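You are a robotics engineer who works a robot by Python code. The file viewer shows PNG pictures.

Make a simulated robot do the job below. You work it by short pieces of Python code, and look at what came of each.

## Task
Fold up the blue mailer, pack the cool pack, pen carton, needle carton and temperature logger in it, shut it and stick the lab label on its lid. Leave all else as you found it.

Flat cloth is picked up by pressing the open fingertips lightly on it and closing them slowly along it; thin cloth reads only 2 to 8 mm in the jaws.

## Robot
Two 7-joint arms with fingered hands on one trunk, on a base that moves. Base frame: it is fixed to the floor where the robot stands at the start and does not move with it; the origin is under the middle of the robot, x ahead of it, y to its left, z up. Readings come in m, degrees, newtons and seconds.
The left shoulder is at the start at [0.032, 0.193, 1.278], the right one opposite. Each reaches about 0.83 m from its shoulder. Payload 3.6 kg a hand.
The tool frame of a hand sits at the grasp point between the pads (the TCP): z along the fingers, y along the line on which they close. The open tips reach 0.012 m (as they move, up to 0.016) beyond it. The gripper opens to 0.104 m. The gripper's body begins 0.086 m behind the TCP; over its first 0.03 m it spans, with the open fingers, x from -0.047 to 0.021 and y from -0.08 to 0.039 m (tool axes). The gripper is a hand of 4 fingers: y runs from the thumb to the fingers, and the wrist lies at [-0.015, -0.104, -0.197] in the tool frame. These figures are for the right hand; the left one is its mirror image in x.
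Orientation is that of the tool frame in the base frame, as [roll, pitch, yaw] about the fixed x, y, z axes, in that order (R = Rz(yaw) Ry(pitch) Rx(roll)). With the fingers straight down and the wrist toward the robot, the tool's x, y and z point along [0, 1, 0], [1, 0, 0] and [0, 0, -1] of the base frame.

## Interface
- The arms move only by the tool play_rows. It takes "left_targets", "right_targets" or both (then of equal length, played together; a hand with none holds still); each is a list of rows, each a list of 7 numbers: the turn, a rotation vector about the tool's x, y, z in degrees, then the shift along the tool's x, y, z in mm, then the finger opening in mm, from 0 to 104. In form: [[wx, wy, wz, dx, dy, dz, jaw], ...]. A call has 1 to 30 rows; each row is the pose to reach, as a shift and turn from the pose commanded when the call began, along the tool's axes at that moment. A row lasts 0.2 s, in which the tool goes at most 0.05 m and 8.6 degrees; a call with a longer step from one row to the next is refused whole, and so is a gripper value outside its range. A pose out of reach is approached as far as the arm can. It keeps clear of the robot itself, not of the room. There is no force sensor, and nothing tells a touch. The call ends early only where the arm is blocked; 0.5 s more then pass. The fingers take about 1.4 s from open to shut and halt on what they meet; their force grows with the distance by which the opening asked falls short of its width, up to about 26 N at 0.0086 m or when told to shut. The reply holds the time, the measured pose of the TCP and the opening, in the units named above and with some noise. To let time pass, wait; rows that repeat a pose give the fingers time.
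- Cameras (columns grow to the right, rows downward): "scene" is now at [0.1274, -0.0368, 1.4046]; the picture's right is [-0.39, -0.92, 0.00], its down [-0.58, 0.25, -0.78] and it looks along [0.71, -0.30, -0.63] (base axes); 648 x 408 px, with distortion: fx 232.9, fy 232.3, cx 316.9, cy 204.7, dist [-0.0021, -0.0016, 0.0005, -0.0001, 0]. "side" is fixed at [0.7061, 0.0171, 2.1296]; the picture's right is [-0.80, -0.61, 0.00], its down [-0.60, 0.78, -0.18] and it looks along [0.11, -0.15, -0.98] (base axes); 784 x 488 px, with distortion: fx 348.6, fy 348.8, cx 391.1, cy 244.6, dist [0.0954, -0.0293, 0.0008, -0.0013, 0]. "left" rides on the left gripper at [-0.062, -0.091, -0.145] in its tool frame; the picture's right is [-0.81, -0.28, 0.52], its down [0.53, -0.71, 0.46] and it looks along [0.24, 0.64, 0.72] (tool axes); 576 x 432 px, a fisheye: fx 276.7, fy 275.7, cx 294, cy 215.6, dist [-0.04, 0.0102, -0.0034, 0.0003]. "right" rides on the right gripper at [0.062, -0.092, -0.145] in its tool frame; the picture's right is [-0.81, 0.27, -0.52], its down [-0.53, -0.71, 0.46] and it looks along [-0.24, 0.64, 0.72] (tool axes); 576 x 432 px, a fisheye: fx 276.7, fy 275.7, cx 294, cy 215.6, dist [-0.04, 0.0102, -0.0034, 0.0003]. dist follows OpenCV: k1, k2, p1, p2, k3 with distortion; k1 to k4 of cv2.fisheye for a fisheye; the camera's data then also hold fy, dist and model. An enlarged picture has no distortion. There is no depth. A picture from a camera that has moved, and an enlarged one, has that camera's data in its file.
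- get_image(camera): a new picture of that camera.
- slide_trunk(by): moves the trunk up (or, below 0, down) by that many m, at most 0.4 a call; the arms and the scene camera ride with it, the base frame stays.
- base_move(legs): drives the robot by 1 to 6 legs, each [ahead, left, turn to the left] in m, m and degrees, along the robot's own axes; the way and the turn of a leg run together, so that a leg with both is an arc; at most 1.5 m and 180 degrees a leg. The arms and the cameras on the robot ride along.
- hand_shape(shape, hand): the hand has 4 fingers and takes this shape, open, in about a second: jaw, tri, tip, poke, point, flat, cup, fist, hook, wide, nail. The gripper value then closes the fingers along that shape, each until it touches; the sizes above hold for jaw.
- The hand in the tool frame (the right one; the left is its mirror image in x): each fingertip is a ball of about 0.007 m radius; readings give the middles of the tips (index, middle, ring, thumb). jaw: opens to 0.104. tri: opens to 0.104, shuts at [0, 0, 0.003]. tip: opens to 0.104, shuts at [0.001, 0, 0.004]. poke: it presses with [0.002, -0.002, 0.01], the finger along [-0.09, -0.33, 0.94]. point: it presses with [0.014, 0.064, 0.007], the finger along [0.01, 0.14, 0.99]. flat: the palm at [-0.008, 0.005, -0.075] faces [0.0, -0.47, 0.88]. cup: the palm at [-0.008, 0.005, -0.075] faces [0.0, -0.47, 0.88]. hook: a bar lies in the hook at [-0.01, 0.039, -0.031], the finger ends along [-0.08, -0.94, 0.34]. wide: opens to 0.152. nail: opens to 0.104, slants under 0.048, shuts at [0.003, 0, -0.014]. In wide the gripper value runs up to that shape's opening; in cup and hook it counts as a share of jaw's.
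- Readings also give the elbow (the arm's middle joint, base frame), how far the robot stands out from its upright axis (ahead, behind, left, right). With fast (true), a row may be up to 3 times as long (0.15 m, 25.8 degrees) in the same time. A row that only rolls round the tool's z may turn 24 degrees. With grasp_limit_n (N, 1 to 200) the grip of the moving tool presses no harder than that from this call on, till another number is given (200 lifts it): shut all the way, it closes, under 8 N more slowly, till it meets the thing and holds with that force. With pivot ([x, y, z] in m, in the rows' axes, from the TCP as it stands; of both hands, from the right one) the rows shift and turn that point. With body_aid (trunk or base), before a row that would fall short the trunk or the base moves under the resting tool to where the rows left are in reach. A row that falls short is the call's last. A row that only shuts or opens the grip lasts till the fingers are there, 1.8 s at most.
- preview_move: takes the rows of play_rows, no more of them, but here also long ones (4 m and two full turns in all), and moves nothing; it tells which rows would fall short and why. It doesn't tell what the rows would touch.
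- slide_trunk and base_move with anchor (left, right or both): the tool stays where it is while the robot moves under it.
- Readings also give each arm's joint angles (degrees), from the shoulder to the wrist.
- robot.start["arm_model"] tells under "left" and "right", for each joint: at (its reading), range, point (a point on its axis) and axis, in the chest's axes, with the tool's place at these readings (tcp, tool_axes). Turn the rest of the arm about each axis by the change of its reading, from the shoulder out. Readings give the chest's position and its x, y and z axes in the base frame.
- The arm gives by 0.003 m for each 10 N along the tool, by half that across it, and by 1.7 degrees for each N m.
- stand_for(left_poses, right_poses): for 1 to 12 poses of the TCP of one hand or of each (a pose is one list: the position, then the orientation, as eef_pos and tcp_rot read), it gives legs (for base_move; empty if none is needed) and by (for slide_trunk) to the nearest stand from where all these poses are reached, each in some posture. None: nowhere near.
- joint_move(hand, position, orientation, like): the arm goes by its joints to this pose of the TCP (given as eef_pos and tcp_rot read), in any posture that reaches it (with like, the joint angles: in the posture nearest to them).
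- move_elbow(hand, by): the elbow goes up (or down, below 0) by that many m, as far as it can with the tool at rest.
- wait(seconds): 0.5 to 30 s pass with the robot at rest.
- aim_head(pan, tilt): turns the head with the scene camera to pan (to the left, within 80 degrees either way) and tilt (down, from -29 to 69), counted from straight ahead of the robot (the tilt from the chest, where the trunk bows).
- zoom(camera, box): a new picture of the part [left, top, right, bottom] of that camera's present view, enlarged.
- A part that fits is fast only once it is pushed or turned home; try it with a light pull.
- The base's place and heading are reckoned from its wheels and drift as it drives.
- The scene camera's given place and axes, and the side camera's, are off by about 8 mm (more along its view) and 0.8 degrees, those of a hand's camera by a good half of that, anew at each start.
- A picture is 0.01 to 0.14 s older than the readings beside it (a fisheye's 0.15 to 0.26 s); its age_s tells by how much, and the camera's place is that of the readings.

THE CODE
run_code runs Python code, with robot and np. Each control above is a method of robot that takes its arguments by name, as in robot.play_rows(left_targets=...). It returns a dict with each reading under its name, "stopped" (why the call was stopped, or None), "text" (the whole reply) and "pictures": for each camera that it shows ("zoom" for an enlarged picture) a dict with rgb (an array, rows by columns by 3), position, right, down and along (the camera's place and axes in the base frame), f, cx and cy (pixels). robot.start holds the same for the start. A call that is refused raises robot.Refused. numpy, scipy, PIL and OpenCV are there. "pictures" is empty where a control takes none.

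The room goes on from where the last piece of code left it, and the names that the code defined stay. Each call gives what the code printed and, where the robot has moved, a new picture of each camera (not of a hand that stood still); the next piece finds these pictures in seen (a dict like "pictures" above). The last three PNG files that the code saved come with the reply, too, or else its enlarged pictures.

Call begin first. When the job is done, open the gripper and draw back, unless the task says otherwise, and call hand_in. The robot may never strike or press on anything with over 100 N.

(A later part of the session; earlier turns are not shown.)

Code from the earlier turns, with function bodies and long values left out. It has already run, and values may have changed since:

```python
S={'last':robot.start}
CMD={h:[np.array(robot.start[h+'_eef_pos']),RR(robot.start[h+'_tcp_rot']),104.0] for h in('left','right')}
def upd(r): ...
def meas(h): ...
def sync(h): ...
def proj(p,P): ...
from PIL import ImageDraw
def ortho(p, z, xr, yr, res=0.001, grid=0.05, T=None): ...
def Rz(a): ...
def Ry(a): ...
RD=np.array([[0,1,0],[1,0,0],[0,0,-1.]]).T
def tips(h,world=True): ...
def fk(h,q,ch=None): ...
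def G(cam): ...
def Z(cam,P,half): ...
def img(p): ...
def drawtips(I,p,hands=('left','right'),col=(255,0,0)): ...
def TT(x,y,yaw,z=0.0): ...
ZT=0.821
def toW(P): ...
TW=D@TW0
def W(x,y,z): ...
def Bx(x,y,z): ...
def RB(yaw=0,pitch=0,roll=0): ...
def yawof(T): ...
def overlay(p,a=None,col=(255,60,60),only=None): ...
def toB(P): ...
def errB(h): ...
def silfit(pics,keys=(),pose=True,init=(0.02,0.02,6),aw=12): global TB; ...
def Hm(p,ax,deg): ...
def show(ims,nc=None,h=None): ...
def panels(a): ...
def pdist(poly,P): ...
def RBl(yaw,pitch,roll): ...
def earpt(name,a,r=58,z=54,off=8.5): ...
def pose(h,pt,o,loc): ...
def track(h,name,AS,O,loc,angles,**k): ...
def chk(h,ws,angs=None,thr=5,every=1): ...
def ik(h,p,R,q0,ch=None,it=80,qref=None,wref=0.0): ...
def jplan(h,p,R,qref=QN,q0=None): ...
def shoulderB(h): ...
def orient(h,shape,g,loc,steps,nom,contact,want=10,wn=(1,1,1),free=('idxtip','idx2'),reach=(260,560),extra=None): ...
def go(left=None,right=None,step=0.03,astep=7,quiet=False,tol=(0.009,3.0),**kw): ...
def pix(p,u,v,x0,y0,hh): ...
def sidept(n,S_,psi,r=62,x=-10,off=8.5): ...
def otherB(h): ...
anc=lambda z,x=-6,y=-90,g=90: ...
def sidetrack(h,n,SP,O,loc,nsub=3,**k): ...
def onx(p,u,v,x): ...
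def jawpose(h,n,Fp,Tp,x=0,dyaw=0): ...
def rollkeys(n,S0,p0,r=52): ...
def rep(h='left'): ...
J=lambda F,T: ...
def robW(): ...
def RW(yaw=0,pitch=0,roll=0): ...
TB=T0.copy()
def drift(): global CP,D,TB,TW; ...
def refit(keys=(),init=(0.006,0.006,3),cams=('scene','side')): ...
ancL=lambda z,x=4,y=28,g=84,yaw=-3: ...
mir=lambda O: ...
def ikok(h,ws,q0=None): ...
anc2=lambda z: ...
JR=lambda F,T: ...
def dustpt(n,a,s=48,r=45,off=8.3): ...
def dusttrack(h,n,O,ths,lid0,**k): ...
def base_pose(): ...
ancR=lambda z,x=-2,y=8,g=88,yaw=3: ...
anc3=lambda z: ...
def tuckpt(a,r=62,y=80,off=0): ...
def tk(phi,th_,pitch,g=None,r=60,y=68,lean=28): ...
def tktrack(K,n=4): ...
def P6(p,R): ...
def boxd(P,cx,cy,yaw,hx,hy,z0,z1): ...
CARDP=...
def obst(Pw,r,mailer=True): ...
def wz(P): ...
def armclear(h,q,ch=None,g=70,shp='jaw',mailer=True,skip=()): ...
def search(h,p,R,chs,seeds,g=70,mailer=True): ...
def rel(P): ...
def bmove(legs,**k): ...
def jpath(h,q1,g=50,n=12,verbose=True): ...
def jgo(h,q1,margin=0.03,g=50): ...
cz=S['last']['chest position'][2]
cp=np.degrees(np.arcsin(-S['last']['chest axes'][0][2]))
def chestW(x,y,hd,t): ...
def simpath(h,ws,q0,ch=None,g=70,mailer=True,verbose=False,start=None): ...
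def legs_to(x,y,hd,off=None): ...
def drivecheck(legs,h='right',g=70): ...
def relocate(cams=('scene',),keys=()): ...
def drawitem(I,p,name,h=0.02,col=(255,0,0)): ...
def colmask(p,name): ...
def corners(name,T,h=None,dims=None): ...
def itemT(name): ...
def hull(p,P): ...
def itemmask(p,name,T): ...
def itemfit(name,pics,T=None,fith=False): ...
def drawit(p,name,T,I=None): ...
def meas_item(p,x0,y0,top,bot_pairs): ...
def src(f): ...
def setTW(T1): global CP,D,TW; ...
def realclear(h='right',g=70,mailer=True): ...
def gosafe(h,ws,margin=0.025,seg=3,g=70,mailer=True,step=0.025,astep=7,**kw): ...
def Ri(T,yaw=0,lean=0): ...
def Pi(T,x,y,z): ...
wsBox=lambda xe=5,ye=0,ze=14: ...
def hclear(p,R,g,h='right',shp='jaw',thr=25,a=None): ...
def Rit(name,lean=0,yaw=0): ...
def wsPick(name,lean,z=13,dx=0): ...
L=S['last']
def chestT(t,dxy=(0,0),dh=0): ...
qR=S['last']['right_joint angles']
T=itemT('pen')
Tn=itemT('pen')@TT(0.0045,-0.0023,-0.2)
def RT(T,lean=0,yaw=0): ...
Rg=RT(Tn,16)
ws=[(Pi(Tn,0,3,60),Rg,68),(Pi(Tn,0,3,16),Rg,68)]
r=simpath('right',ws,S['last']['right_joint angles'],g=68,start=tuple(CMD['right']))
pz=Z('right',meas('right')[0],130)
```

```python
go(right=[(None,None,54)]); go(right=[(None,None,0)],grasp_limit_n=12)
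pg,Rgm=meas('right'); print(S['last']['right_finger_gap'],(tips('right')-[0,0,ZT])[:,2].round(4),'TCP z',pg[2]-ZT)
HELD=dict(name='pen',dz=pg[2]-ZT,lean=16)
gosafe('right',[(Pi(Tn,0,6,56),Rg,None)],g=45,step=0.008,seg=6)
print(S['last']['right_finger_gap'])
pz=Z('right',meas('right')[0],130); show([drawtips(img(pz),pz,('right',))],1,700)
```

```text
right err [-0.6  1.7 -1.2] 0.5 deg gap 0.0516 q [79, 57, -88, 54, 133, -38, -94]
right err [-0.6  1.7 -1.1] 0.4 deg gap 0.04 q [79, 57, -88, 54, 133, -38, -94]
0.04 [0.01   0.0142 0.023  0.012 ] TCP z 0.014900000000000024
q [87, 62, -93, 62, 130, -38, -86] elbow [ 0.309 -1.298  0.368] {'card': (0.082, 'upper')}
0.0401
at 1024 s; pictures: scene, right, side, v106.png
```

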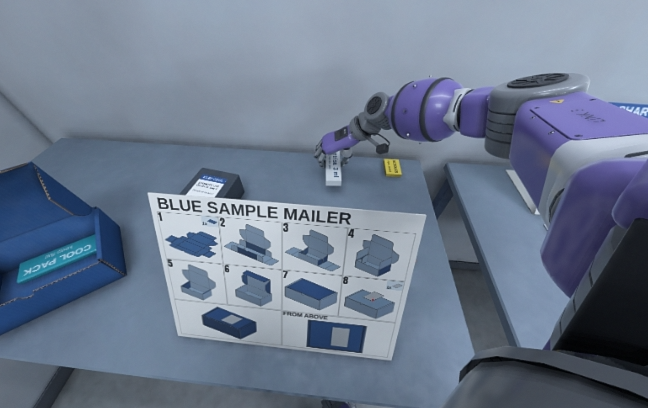

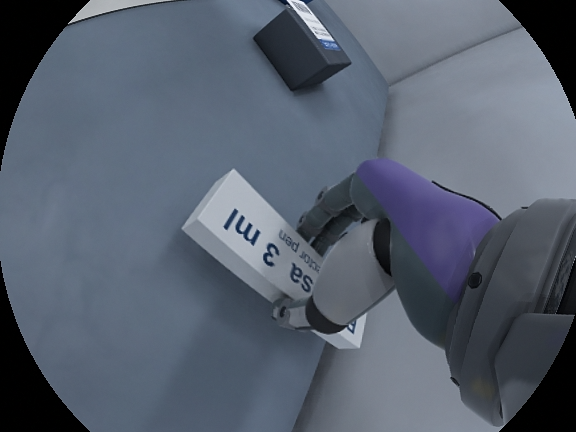

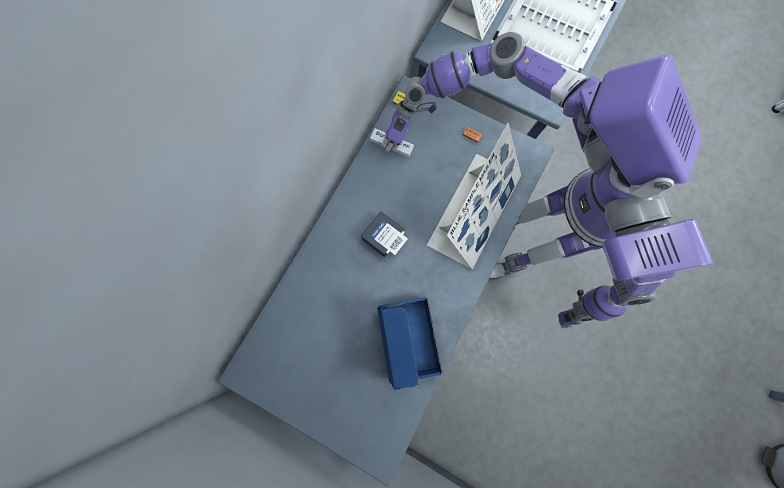

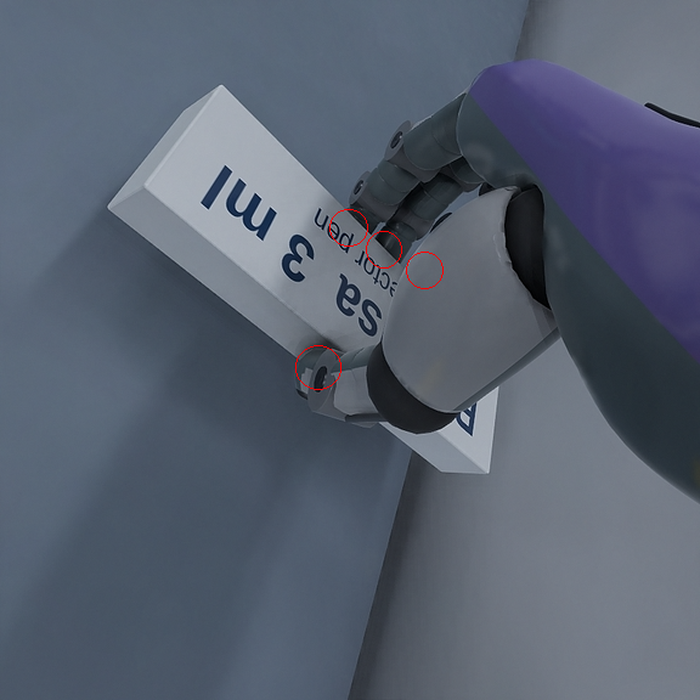

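```python
gosafe('right',[(W(0.53,-1.045,ZT+0.16),Rg,None),(W(0.46,-1.01,ZT+0.31),RT(Tn,16,-8),None)],g=45,step=0.025,seg=4)
r=upd(robot.slide_trunk(by=0.05)); sync('left'); sync('right'); print(r['stopped'],robW()[:2],wz(meas('right')[0][None]),S['last']['right_finger_gap']); realclear(g=45)
qR=S['last']['right_joint angles']
def RBl(yaw,lean,pitch=0): return RB(yaw,pitch)@Ry(-lean)
def wsIn(lean,xe,ye,ze): return [(Bx(-10,-260,345),RBl(28,lean)),(Bx(-75,-120,320),RBl(12,lean)),(Bx(-80,-30,250),RBl(3,lean)),(Bx(-72,0,170),RBl(0,lean)),(Bx(-42,ye,125),RBl(0,lean)),(Bx(-18,ye,95),RBl(0,lean)),(Bx(xe,ye,ze+25),RBl(0,lean)),(Bx(xe,ye,ze),RBl(0,lean))]
for cs in [(-0.27,-0.78,33),(-0.27,-0.74,35),(-0.27,-0.72,40),(-0.24,-0.72,40),(-0.3,-0.7,35),(-0.27,-0.66,40)]:
    ch=chestW(*cs,0.025); p1,R1,_,_=fk('right',qR,ch)
    r=simpath('right',wsIn(16,-20,0,18),qR,ch=ch,g=45,mailer=False,start=(p1,R1,45))
    print(cs,wz(p1[None])[0].round(2),None if r is None else (r[0],r[1],r[2][1],r[2][3],r[2][-1]))
for xe in(-24,-20,-16,-12):
  for pit in(0,-4): print(xe,pit,hclear(Bx(xe,0,18),RBl(0,16,pit),42),'|',hclear(Bx(xe,0,18),RBl(0,16,pit),52))
```

```text
q [100, 74, -93, 82, 114, -44, -65] elbow [ 0.294 -1.347  0.414] {}
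q [119, 77, -89, 105, 95, -60, -25] elbow [ 0.283 -1.365  0.451] {}
None (array([-0.147, -1.086,  1.311]), np.float64(40.1)) [[ 0.4597 -1.0104  0.3573]] 0.0376
q [76, 67, -50, 97, 86, -71, -28] elbow [ 0.278 -1.346  0.452] {}
(-0.27, -0.78, 33) [ 0.34 -0.78  0.35] ((0.069, 'card', 'upper', 3), 10, [83, 31, -65, 114, 44, -99, 44], [72, 8, -81, 93, 24, -98, 65], [64, -2, -87, 57, 16, -70, 65])
(-0.27, -0.74, 35) [ 0.34 -0.72  0.35] ((0.051, 'card', 'upper', 3), 7, [81, 41, -63, 122, 46, -100, 46], [70, 17, -80, 105, 23, -102, 67], [62, 9, -87, 72, 14, -75, 68])
(-0.27, -0.72, 40) [ 0.34 -0.65  0.35] ((0.034, 'card', 'upper', 4), 4, [79, 51, -60, 129, 48, -101, 48], [68, 26, -79, 113, 23, -105, 70], [60, 19, -85, 82, 13, -79, 71])
(-0.24, -0.72, 40) [ 0.37 -0.65  0.35] ((0.017, 'card', 'upper', 6), 2, [79, 48, -61, 134, 48, -105, 53], [72, 23, -84, 115, 26, -107, 77], [62, 17, -92, 86, 15, -82, 77])
(-0.3, -0.7, 35) [ 0.31 -0.68  0.35] ((0.064, 'card', 'upper', 3), 10, [79, 50, -60, 124, 49, -95, 41], [68, 26, -78, 110, 23, -100, 64], [60, 17, -84, 79, 13, -74, 65])
(-0.27, -0.66, 40) [ 0.34 -0.59  0.35] ((0.024, 'card', 'upper', 5), 3, [74, 64, -55, 138, 53, -97, 47], [64, 35, -77, 125, 22, -107, 71], [55, 29, -84, 96, 10, -81, 72])
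-24 0  base:idxtip 2 F:thb0 7 |  base:idxtip 2 F:thb0 7
-24 -4  base:idxtip 0 F:thb0 12 |  base:idxtip 0 F:thb2 11
-20 0  base:idxtip 2 F:thb0 11 |  base:idxtip 2 F:thb0 11
-20 -4  base:idxtip 0 F:thb0 16 |  base:idxtip 0 F:thb2 15
-16 0  base:idxtip 2 F:thb0 15 |  base:idxtip 2 F:thb0 15
-16 -4  base:idxtip 0 F:thb0 20 |  base:idxtip 0 F:thb2 19
-12 0  base:idxtip 2 F:thb0 19 |  base:idxtip 2 F:thb0 19
-12 -4  base:idxtip 0 F:thb0 24 |  base:idxtip 0 F:thb2 23
at 1029 s; pictures: scene, right, left, side
```

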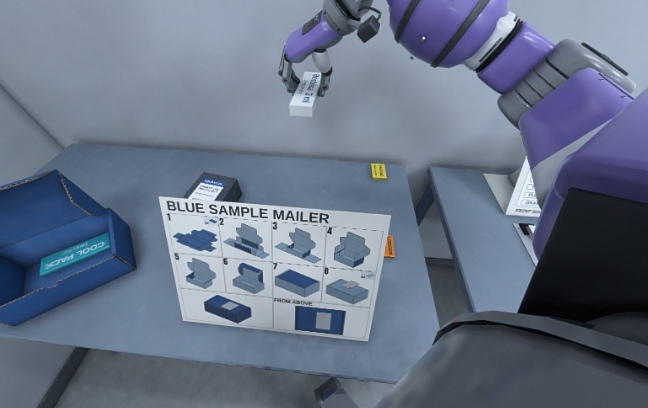

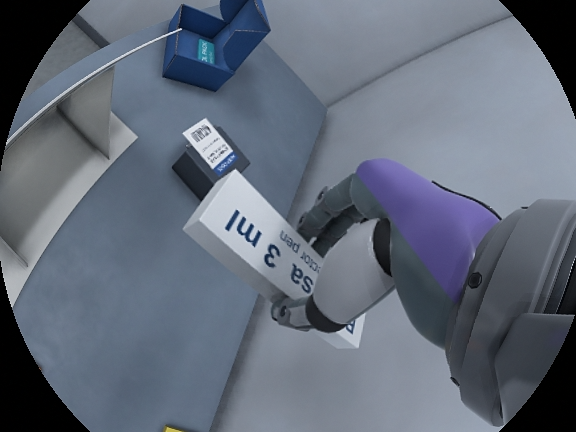

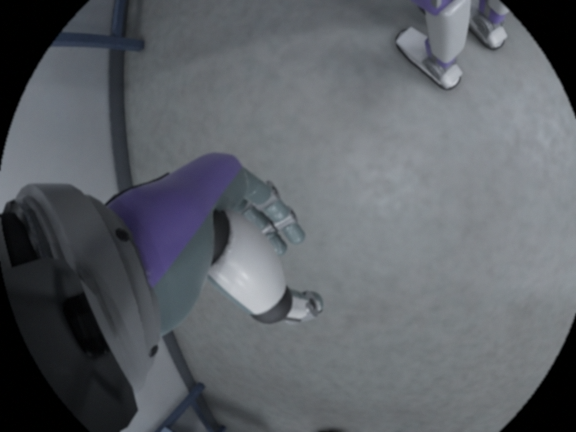

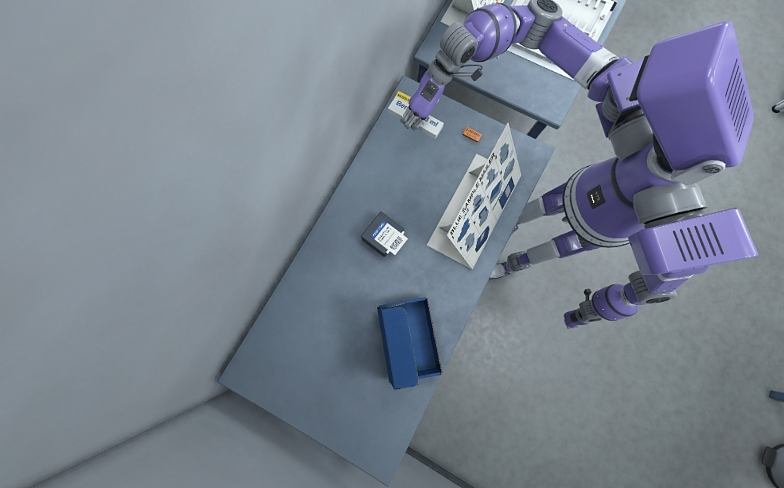

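```python
def legs_tr(x,y,hd):
    l=legs_to(x,y,hd); d=Rz(l[0][2])@[l[1][0],l[1][1],0]
    return [[d[0],d[1],0],[0,0,l[0][2]]]
r=upd(robot.move_elbow(hand='right',by=0.06)); print(r['stopped']); realclear(g=45)
legs=legs_tr(-0.28,-0.78,33); print(legs); assert drivecheck(legs,g=45)>0.05
bmove(legs); upd(robot.aim_head(pan=5,tilt=48)); print(S['last']['right_finger_gap'])
def reloc_box(cams=('scene','right')):
    """box did not move: put the change into the table frame (shift only + small yaw)"""
    T0=TB.copy(); refit(cams=cams,init=(0.005,0.005,1.5)); d=TB[:3,3]-T0[:3,3]; print('shift',d.round(4),'yaw %.2f'%(yawof(TB)-yawof(T0)))
reloc_box()
print(simpath('right',wsIn(16,-20,0,18),S['last']['right_joint angles'],g=45,mailer=False,start=tuple(CMD['right'])))
show([overlay(Z('scene',Bx(0,0,80),80)),overlay(G('right'))],2,600)
```

```text
None
q [108, 72, -90, 97, 96, -59, -28] elbow [ 0.273 -1.359  0.508] {}
[[np.float64(0.0946590455143981), np.float64(0.31846790232460576), 0], [0, 0, np.float64(-7.073365130208003)]]
drive worst (0.138, 'card', 'thbtip', [0, 0, np.float64(-7.073365130208003)], np.float64(0.91))
stopped None (array([-0.28 , -0.784,  1.311]), np.float64(32.9))
0.0385
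silfit W [ 0.1671 -0.4351] yaw 37.8 {}
shift [0.0023 0.0036 0.    ] yaw -1.14
((0.071, 'table', 'ring0', 7), 16, [[108, 50, -95, 94, 74, -59, 12], [109, 33, -97, 110, 58, -80, 59], [101, 14, -101, 100, 51, -87, 77], [93, 6, -106, 89, 45, -84, 82], [88, 2, -108, 76, 42, -76, 79], [84, -1, -109, 65, 42, -70, 76], [78, -5, -111, 56, 38, -64, 76], [75, -7, -112, 50, 37, -61, 76]])
at 1037 s; pictures: scene, right, left, side, v107.png
```

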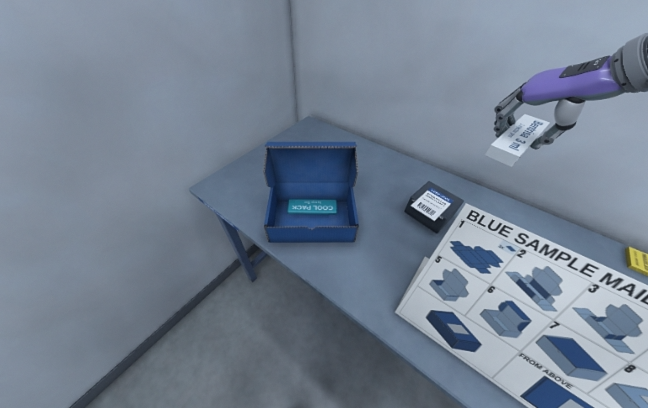

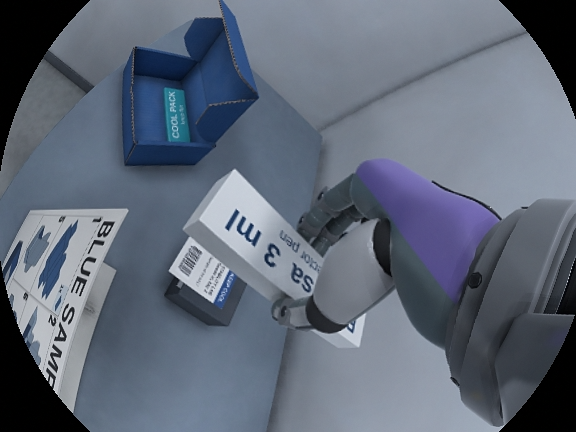

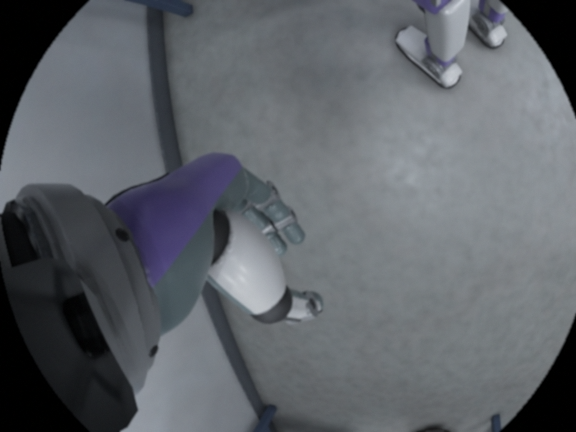

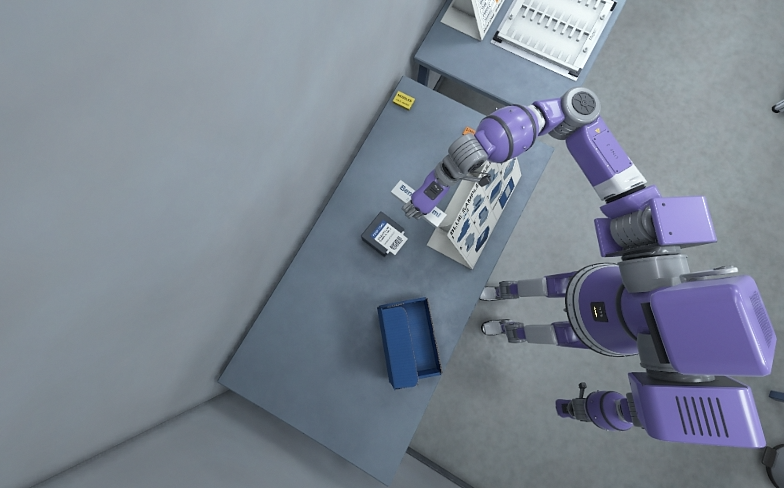

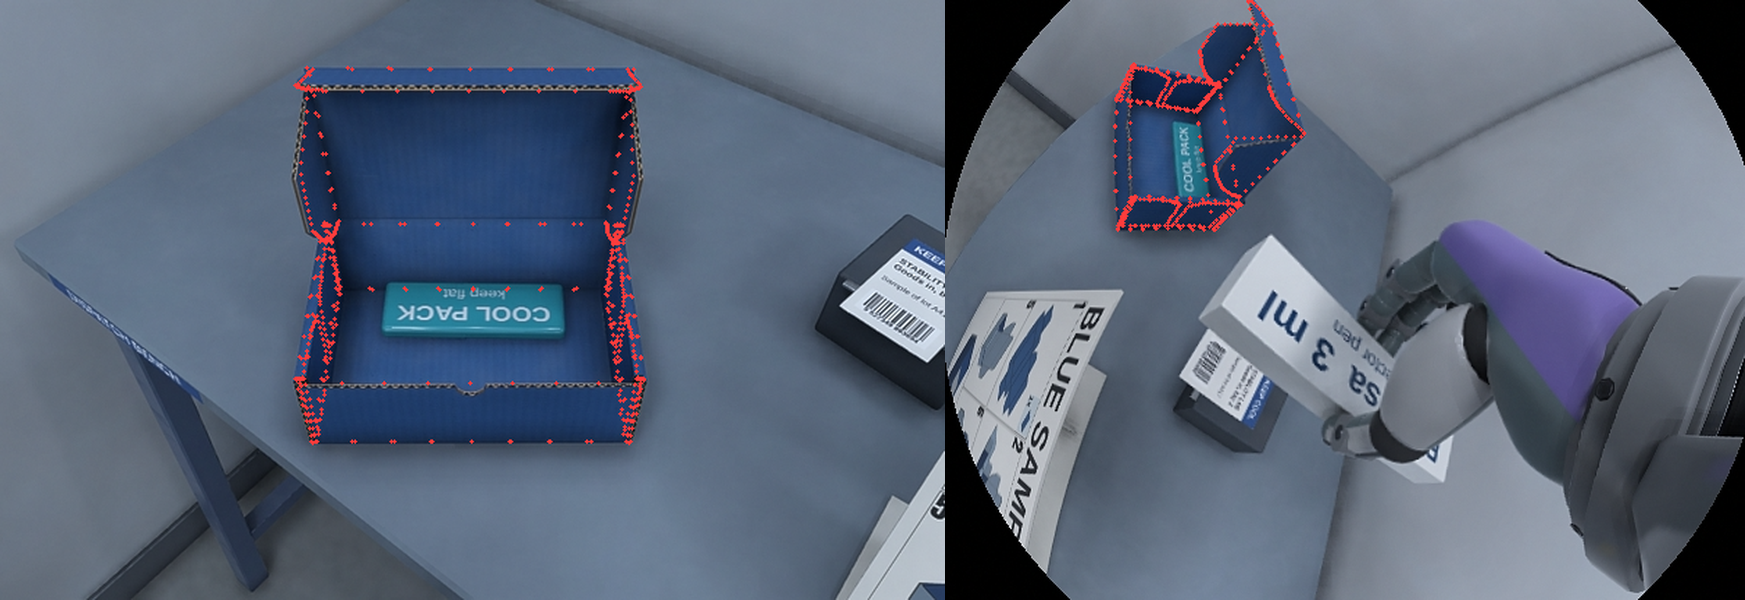

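```python
ws=wsIn(16,-20,0,18)
gosafe('right',[(w[0],w[1],None) for w in ws[:5]],g=45,mailer=False,astep=6,seg=4)
print(S['last']['right_finger_gap'])
T0=TB.copy(); pr=G('right'); silfit([pr,G('scene')],init=(0.004,0.004,1.5)); print('B shift',(np.linalg.inv(T0)@TB)[:2,3].round(4),yawof(TB)-yawof(T0))
zt=meas('right')[0][2]-HELD['dz']+0.021
show([overlay(pr),ortho(pr,ZT+0.018,(-0.09,0.09),(-0.13,0.13),res=0.0004,grid=0.02,T=TB),ortho(pr,zt,(-0.09,0.09),(-0.13,0.13),res=0.0004,grid=0.02,T=TB)],3,450)
```

```text
q [107, 50, -94, 94, 73, -59, 12] elbow [ 0.146 -0.999  0.521] {}
q [108, 34, -97, 111, 57, -80, 59] elbow [ 0.151 -0.911  0.53 ] {}
q [100, 14, -100, 100, 51, -87, 77] elbow [ 0.129 -0.809  0.493] {}
q [92, 6, -105, 89, 44, -84, 82] elbow [ 0.105 -0.77   0.445] {}
q [88, 2, -107, 76, 42, -76, 79] elbow [ 0.09  -0.756  0.419] {}
0.0389
silfit W [ 0.1679 -0.4318] yaw 38.1 {}
B shift [0.0026 0.0022] 0.2661324069119644
at 1046 s; pictures: scene, right, side, v108.png
```

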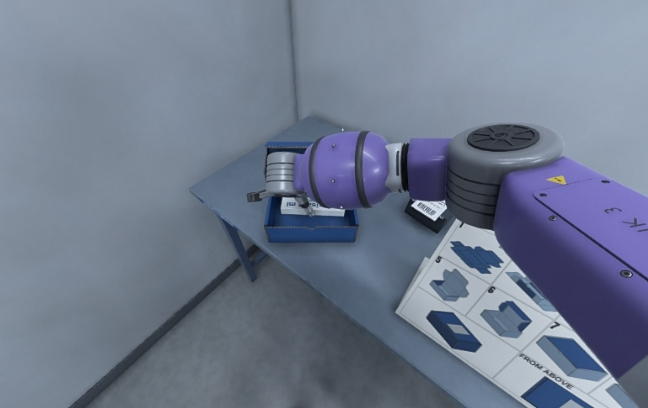

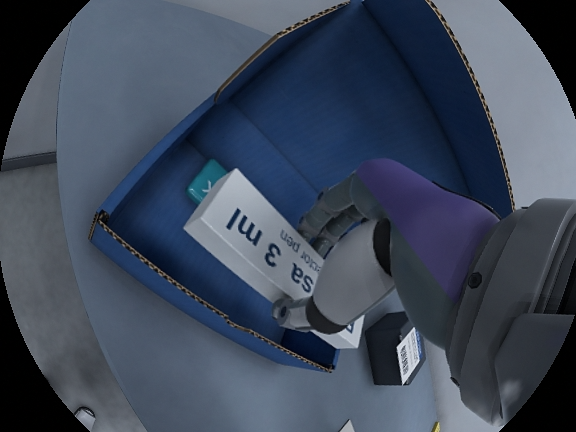

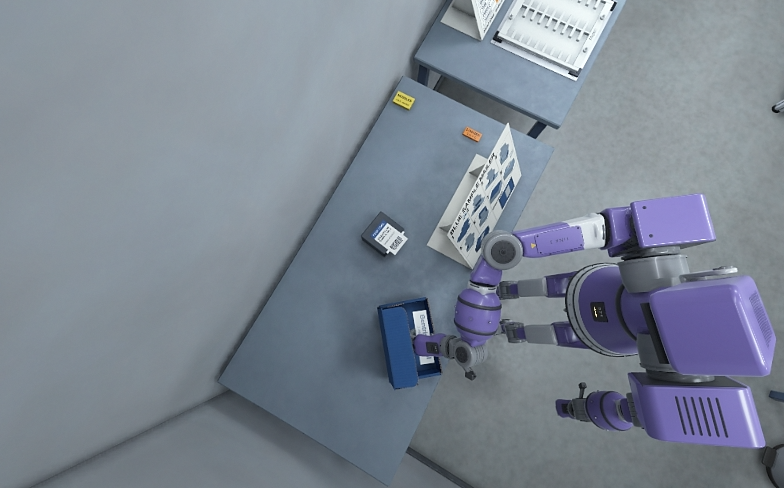

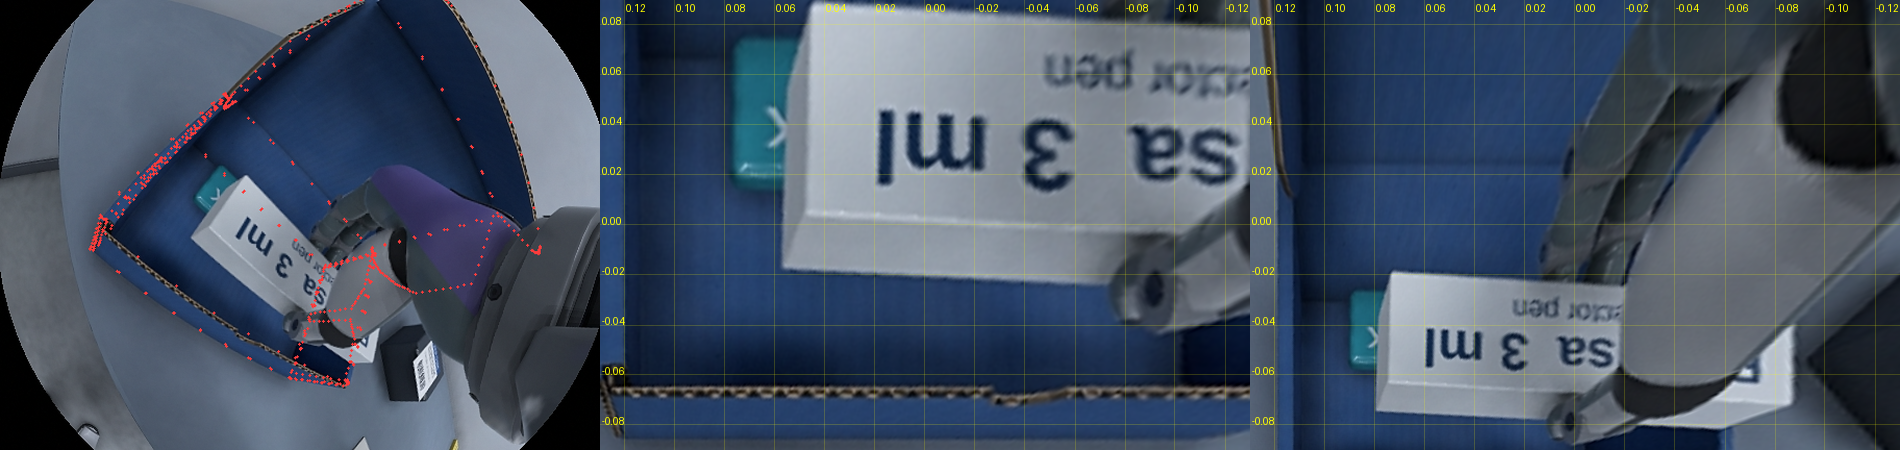

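```python
Rp=RBl(3.5,16)
gosafe('right',[(Bx(-22,6,105),Rp,None),(Bx(-20,6,60),Rp,None),(Bx(-21,6,28),Rp,None)],g=45,mailer=False,step=0.015,seg=4)
print(errB('right'))
for z in(22,19.5,17.5):
    go(right=[(Bx(-21,6,z),Rp,None)],step=0.005); print(toB(tips('right')).round(1).tolist())
pr=G('right'); show([ortho(pr,ZT+0.024,(-0.09,0.09),(-0.13,0.13),res=0.0003,grid=0.02,T=TB)])
```

```text
q [85, -1, -108, 67, 41, -70, 73] elbow [ 0.078 -0.745  0.407] {}
q [78, -3, -106, 59, 35, -66, 71] elbow [ 0.06  -0.742  0.37 ] {}
q [71, -4, -101, 52, 28, -63, 68] elbow [ 0.042 -0.743  0.341] {'table': (0.081, 'ring0')}
[-0.5  0.4  1.4]
right err [ 0.2 -1.   0.8] 0.4 deg gap 0.0389 q [69, -5, -97, 51, 25, -63, 66]
[[4.8, 10.7, 17.3], [7.3, -5.6, 22.6], [7.0, -20.9, 30.4], [-48.6, 2.4, 19.6]]
right err [0.7 0.3 0.8] 0.2 deg gap 0.0389 q [68, -5, -97, 50, 25, -63, 66]
[[5.3, 12.1, 14.9], [7.8, -4.3, 20.1], [7.5, -19.6, 27.9], [-48.0, 3.5, 17.0]]
right err [ 0.3 -0.3  1.7] 0.3 deg gap 0.0389 q [68, -5, -97, 49, 25, -62, 66]
[[4.9, 11.4, 13.8], [7.3, -5.0, 19.0], [7.0, -20.3, 26.7], [-48.5, 3.1, 15.9]]
at 1051 s; pictures: scene, right, side, v109.png
```

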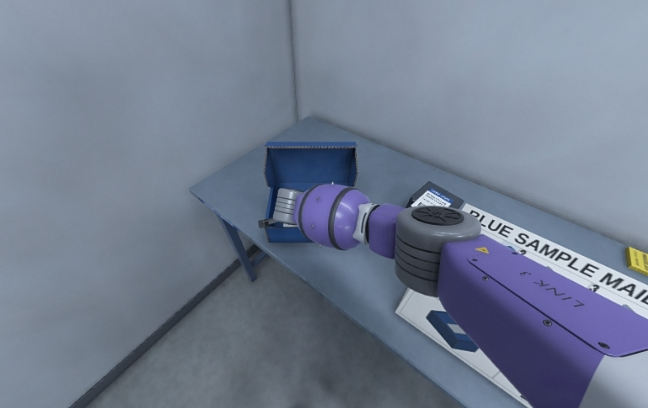

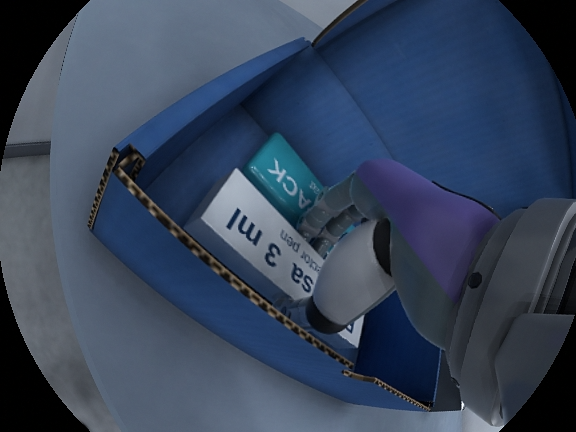

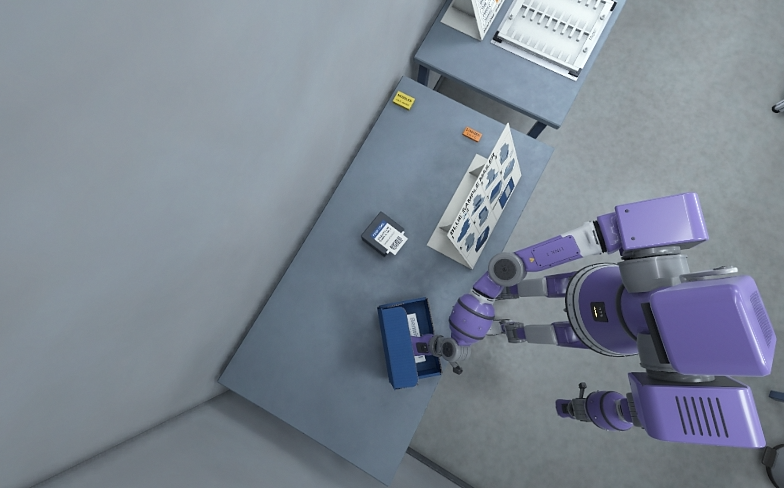

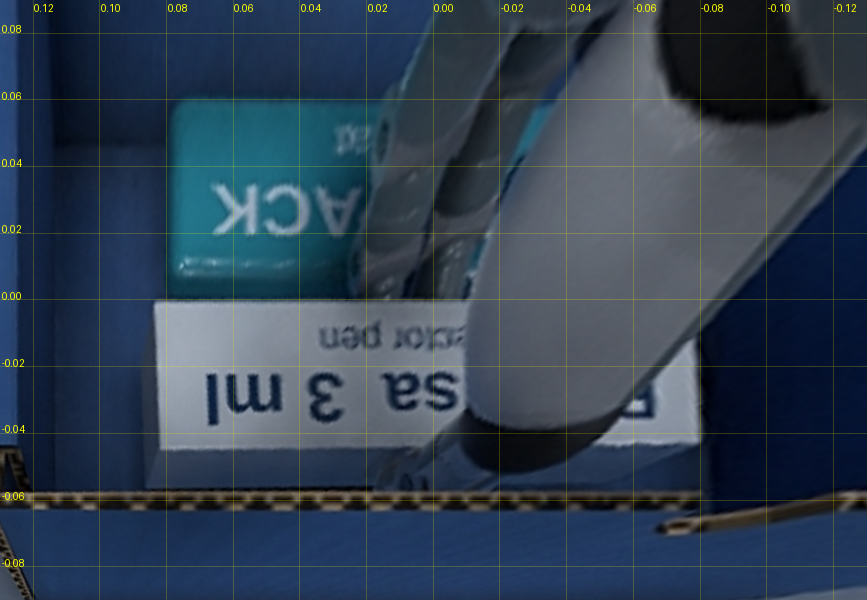

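```python
go(right=[(Bx(-21,6,18.5),Rp,48)],step=0.005); go(right=[(None,None,49)])
gosafe('right',[(Bx(-21,7,52),Rp,49),(Bx(-22,6,90),RBl(0,8),49),(Bx(-48,0,130),RBl(0,0),49)],g=49,mailer=False,step=0.015,seg=4)
pr=G('right'); show([ortho(pr,ZT+0.024,(-0.09,0.09),(-0.13,0.13),res=0.0003,grid=0.02,T=TB)])
gosafe('right',[(Bx(-72,0,175),RB(0),49),(Bx(-80,-30,255),RB(3),49),(Bx(-75,-120,320),RB(12),49),(Bx(-10,-260,350),RB(28),60),(W(0.30,-0.80,ZT+0.36),RW(85),70)],g=60,mailer=False,step=0.04,astep=8,seg=5)
show([overlay(Z('scene',Bx(0,0,60),70))],1,600)
```

```text
right err [ 0.2 -0.1  0.8] 0.2 deg gap 0.0423 q [68, -5, -97, 49, 25, -62, 66]
right err [ 0.3 -0.   1. ] 0.2 deg gap 0.0478 q [68, -5, -97, 49, 25, -62, 66]
q [71, -2, -95, 58, 26, -68, 65] elbow [ 0.05  -0.751  0.342] {}
q [73, 4, -89, 69, 28, -71, 69] elbow [ 0.076 -0.776  0.352] {}
q [73, 14, -85, 86, 30, -74, 73] elbow [ 0.103 -0.822  0.355] {'card': (0.07, 'upper')}
q [75, 17, -82, 96, 32, -82, 74] elbow [ 0.113 -0.833  0.368] {'card': (0.071, 'upper')}
q [82, 23, -76, 105, 42, -87, 69] elbow [ 0.135 -0.86   0.407] {'card': (0.089, 'upper')}
q [86, 39, -69, 109, 57, -82, 50] elbow [ 0.152 -0.942  0.443] {}
q [88, 46, -63, 82, 81, -72, -1] elbow [ 0.15  -0.982  0.46 ] {}
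q [82, 68, -56, 89, 104, -78, -33] elbow [ 0.109 -1.097  0.465] {}
at 1061 s; pictures: scene, right, side, v110.png, v111.png
```

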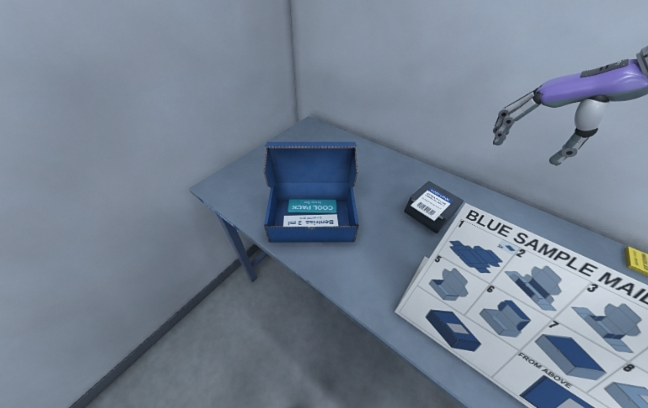

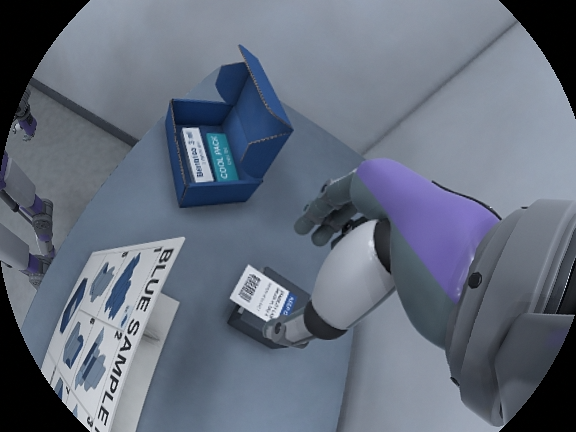

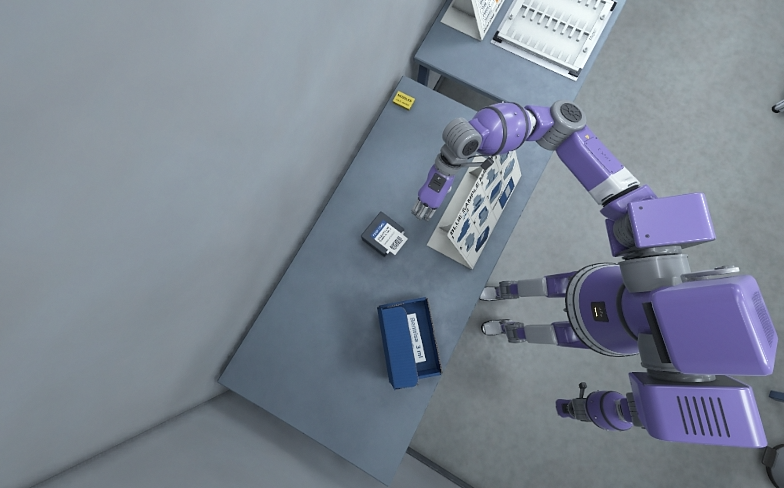

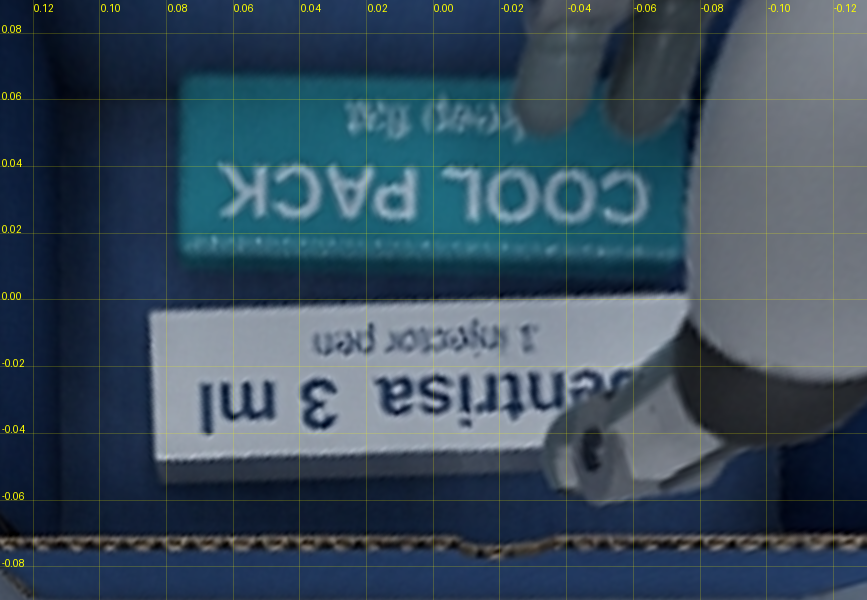

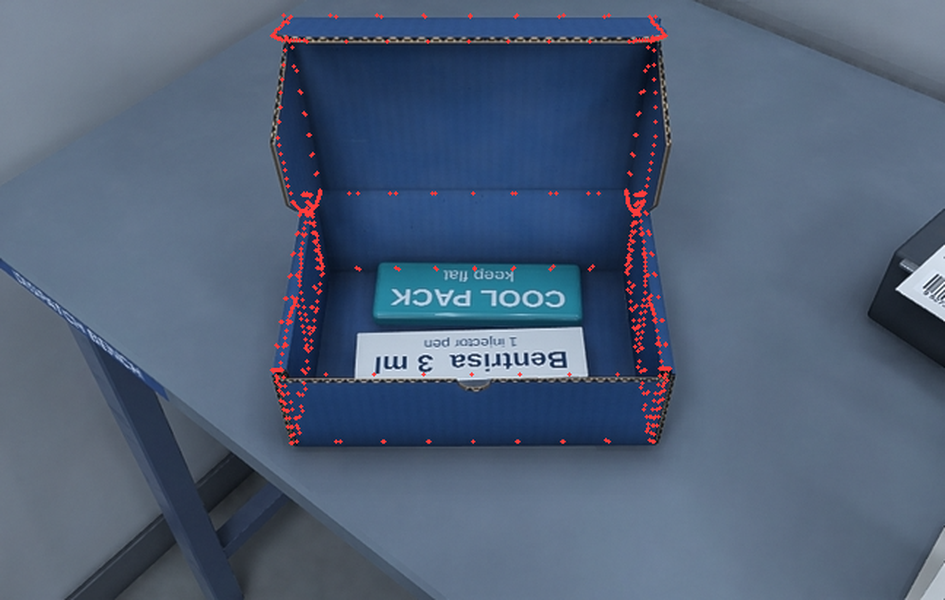

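```python
def csO(ox,oy,hd,t):
    pit=np.interp(t,[-0.3,-0.155,-0.021,0,cz-1.2826],[42,31.3,19,15.2,cp]); off=np.interp(pit,[8.8,15.2,19,31.3,42],[-0.012,0.0136,0.024,0.06,0.085])
    return (round(float(ox+off*np.cos(np.radians(hd))),3),round(float(oy+off*np.sin(np.radians(hd))),3),hd,t)
qR=S['last']['right_joint angles']
seeds=[[90,50,-90,40,120,-50,-80],[110,40,-90,40,100,-50,-50],[70,40,-40,40,80,-50,-50]]
chs=[csO(-0.14,oy,hd,t) for oy in(-1.075,) for hd in(15,22,30,38) for t in(-0.06,-0.1,-0.15,-0.2)]
for lean in(8,12,16,20,24):
    res=search('right',Pi(itemT('needles'),0,0,13),Rit('needles',lean),chs,seeds,g=66)
    print('lean',lean,len(res)); seen_=set()
    for r in res:
        if r[3] in seen_: continue
        seen_.add(r[3])
        if len(seen_)<6: print(r)
```

```text
lean 8 0
lean 12 3
(0.014, 'card', 'upper', (-0.087, -1.033, 38, -0.2), [108, 79, -77, 47, 127, -73, -96], [0.3, -1.36, 0.23])
lean 16 9
(0.035, 'bwall', 'ringtip', (-0.081, -1.041, 30, -0.2), [112, 70, -79, 51, 124, -68, -94], [0.29, -1.38, 0.23])
(0.035, 'bwall', 'ringtip', (-0.094, -1.039, 38, -0.15), [96, 78, -78, 49, 135, -63, -103], [0.29, -1.36, 0.27])
(0.02, 'card', 'upper', (-0.087, -1.033, 38, -0.2), [106, 83, -77, 54, 129, -67, -96], [0.29, -1.37, 0.23])
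lean 20 15
(0.036, 'bwall', 'ringtip', (-0.081, -1.041, 30, -0.2), [110, 74, -79, 57, 124, -63, -94], [0.27, -1.4, 0.23])
(0.035, 'bwall', 'ringtip', (-0.077, -1.05, 22, -0.2), [114, 60, -80, 51, 122, -64, -94], [0.27, -1.39, 0.22])
(0.035, 'bwall', 'ringtip', (-0.089, -1.046, 30, -0.15), [100, 69, -79, 51, 129, -59, -101], [0.28, -1.38, 0.26])
(0.035, 'bwall', 'ringtip', (-0.094, -1.039, 38, -0.15), [93, 82, -78, 55, 136, -57, -104], [0.28, -1.38, 0.27])
(0.025, 'card', 'upper', (-0.087, -1.033, 38, -0.2), [104, 86, -77, 60, 130, -61, -97], [0.27, -1.39, 0.24])
lean 24 24
(0.036, 'bwall', 'ringtip', (-0.075, -1.057, 15, -0.2), [115, 50, -80, 49, 120, -61, -96], [0.26, -1.4, 0.22])
(0.036, 'bwall', 'ringtip', (-0.086, -1.053, 22, -0.15), [103, 59, -80, 50, 125, -56, -101], [0.26, -1.39, 0.25])
(0.036, 'bwall', 'ringtip', (-0.077, -1.05, 22, -0.2), [112, 63, -80, 57, 121, -59, -94], [0.26, -1.41, 0.22])
(0.036, 'bwall', 'ringtip', (-0.089, -1.046, 30, -0.15), [98, 72, -78, 57, 129, -53, -102], [0.27, -1.4, 0.26])
(0.036, 'bwall', 'ringtip', (-0.081, -1.041, 30, -0.2), [108, 77, -79, 63, 125, -57, -95], [0.26, -1.41, 0.23])
at 1061 s; pictures: none, as the robot has not moved
```

```python
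for o in((-0.14,-1.075),(-0.115,-1.055)):
  for hd in(26,32):
    for t in(-0.13,-0.17):
        cs=csO(*o,hd,t); ch=chestW(*cs)
        for lean in(12,16,20):
            T=itemT('needles'); R=Rit('needles',lean)
            ws=[(W(0.48,-1.15,ZT+0.22),R),(W(0.57,-1.24,ZT+0.10),R),(Pi(T,0,8,50),R),(Pi(T,0,8,13),R)]
            r=simpath('right',ws,[120,80,-85,90,100,-60,-50],ch=ch,g=70)
            if r:
                oo=armclear('right',r[2][-1],ch); print(o,hd,t,lean,r[0],r[1],r[2][-1],'card %.3f'%oo['card'][0])
```

```text
(-0.14, -1.075) 26 -0.13 12 (0.039, 'card', 'upper', 3) 24 [103, 51, -81, 26, 129, -72, -105] card 0.039
(-0.14, -1.075) 26 -0.13 16 (0.043, 'bwall', 'ringtip', 3) 34 [101, 58, -82, 39, 130, -64, -103] card 0.059
(-0.14, -1.075) 26 -0.13 20 (0.043, 't2stuff', 'upper', 1) 33 [100, 62, -83, 47, 131, -57, -103] card 0.071
(-0.14, -1.075) 26 -0.17 12 (0.042, 'bwall', 'ringtip', 2) 37 [109, 58, -80, 39, 124, -72, -97] card 0.046
(-0.14, -1.075) 26 -0.17 16 (0.043, 'bwall', 'ringtip', 3) 39 [108, 63, -81, 48, 125, -66, -96] card 0.060
(-0.14, -1.075) 26 -0.17 20 (0.043, 'bwall', 'ringtip', 2) 38 [107, 67, -82, 55, 126, -60, -97] card 0.069
(-0.14, -1.075) 32 -0.13 12 (0.039, 'card', 'upper', 3) 29 [101, 64, -86, 36, 135, -68, -104] card 0.040
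(-0.14, -1.075) 32 -0.13 16 (0.043, 'bwall', 'ringtip', 3) 27 [101, 68, -88, 45, 137, -61, -104] card 0.051
(-0.14, -1.075) 32 -0.13 20 (0.043, 'bwall', 'ringtip', 2) 26 [101, 72, -91, 52, 138, -54, -105] card 0.063
(-0.14, -1.075) 32 -0.17 12 (0.041, 'card', 'upper', 3) 34 [109, 69, -84, 45, 130, -70, -97] card 0.040
(-0.14, -1.075) 32 -0.17 16 (0.043, 'bwall', 'ringtip', 3) 33 [109, 73, -86, 53, 131, -63, -98] card 0.049
(-0.14, -1.075) 32 -0.17 20 (0.043, 'bwall', 'ringtip', 2) 32 [109, 77, -89, 59, 132, -57, -99] card 0.055
(-0.115, -1.055) 26 -0.13 12 (0.042, 'bwall', 'ringtip', 2) 33 [102, 62, -85, 43, 131, -66, -101] card 0.043
(-0.115, -1.055) 26 -0.13 16 (0.043, 'bwall', 'ringtip', 3) 32 [101, 66, -87, 51, 132, -60, -101] card 0.055
(-0.115, -1.055) 26 -0.13 20 (0.043, 't2stuff', 'upper', 1) 31 [101, 69, -88, 57, 133, -54, -103] card 0.063
(-0.115, -1.055) 26 -0.17 12 (0.039, 'card', 'upper', 3) 37 [109, 67, -83, 51, 127, -68, -95] card 0.039
(-0.115, -1.055) 26 -0.17 16 (0.043, 'bwall', 'ringtip', 3) 36 [108, 70, -84, 58, 128, -63, -95] card 0.044
(-0.115, -1.055) 26 -0.17 20 (0.043, 'bwall', 'ringtip', 2) 36 [108, 73, -86, 63, 128, -57, -96] card 0.048
(-0.115, -1.055) 32 -0.13 12 (0.037, 'card', 'upper', 3) 26 [103, 72, -92, 48, 138, -64, -103] card 0.036
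(-0.115, -1.055) 32 -0.13 16 (0.043, 'bwall', 'ringtip', 3) 24 [104, 76, -94, 55, 140, -57, -104] card 0.047
(-0.115, -1.055) 32 -0.13 20 (0.043, 'bwall', 'ringtip', 2) 23 [105, 79, -97, 61, 141, -51, -106] card 0.053
(-0.115, -1.055) 32 -0.17 12 (0.025, 'card', 'upper', 3) 32 [110, 77, -89, 55, 132, -66, -96] card 0.026
(-0.115, -1.055) 32 -0.17 16 (0.03, 'card', 'upper', 3) 31 [111, 80, -91, 61, 133, -60, -98] card 0.030
(-0.115, -1.055) 32 -0.17 20 (0.035, 'card', 'upper', 3) 30 [112, 83, -94, 66, 134, -55, -99] card 0.035
at 1061 s; pictures: none, as the robot has not moved
```

```python
r=upd(robot.move_elbow(hand='right',by=0.05)); realclear(g=70)
legs=legs_to(-0.136,-1.065,26); print(legs); assert drivecheck(legs,g=70)>0.04
bmove(legs); print(toW(np.r_[S['last']['robot x, y, heading'][:2],0]))
upd(robot.aim_head(pan=-30,tilt=50))
ps=G('scene'); pr=G('right'); ims=[]
for p in(ps,pr):
    I=img(p)
    for n in('needles','logger'): drawit(p,n,itemT(n),I)
    d=ImageDraw.Draw(I)
    for poly in CARDP[:1]:
        for q in np.concatenate([np.linspace(poly[i],poly[(i+1)%4],12) for i in range(4)]):
            P=W(q[0],q[1],ZT+q[2])
            if (P-p['position'])@p['along']>0.02: u,v=proj(p,P)[0]; d.ellipse([u-1,v-1,u+1,v+1],fill=(255,0,0))
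    ims.append(I)
show(ims,2,600)
```

```text
q [111, 71, -94, 89, 115, -68, -37] elbow [ 0.103 -1.106  0.512] {}
[[0, 0, np.float64(-6.874387907449197)], [np.float64(0.005231040028094935), np.float64(-0.31688792791120984), 0]]
drive worst (0.102, 't2stuff', 'upper', [np.float64(0.005231040028094935), np.float64(-0.31688792791120984), 0], np.float64(1.0))
stopped None (array([-0.137, -1.063,  1.31 ]), np.float64(25.7))
[[-0.1268 -1.0588  0.    ]]
at 1068 s; pictures: scene, right, left, side, v112.png
```

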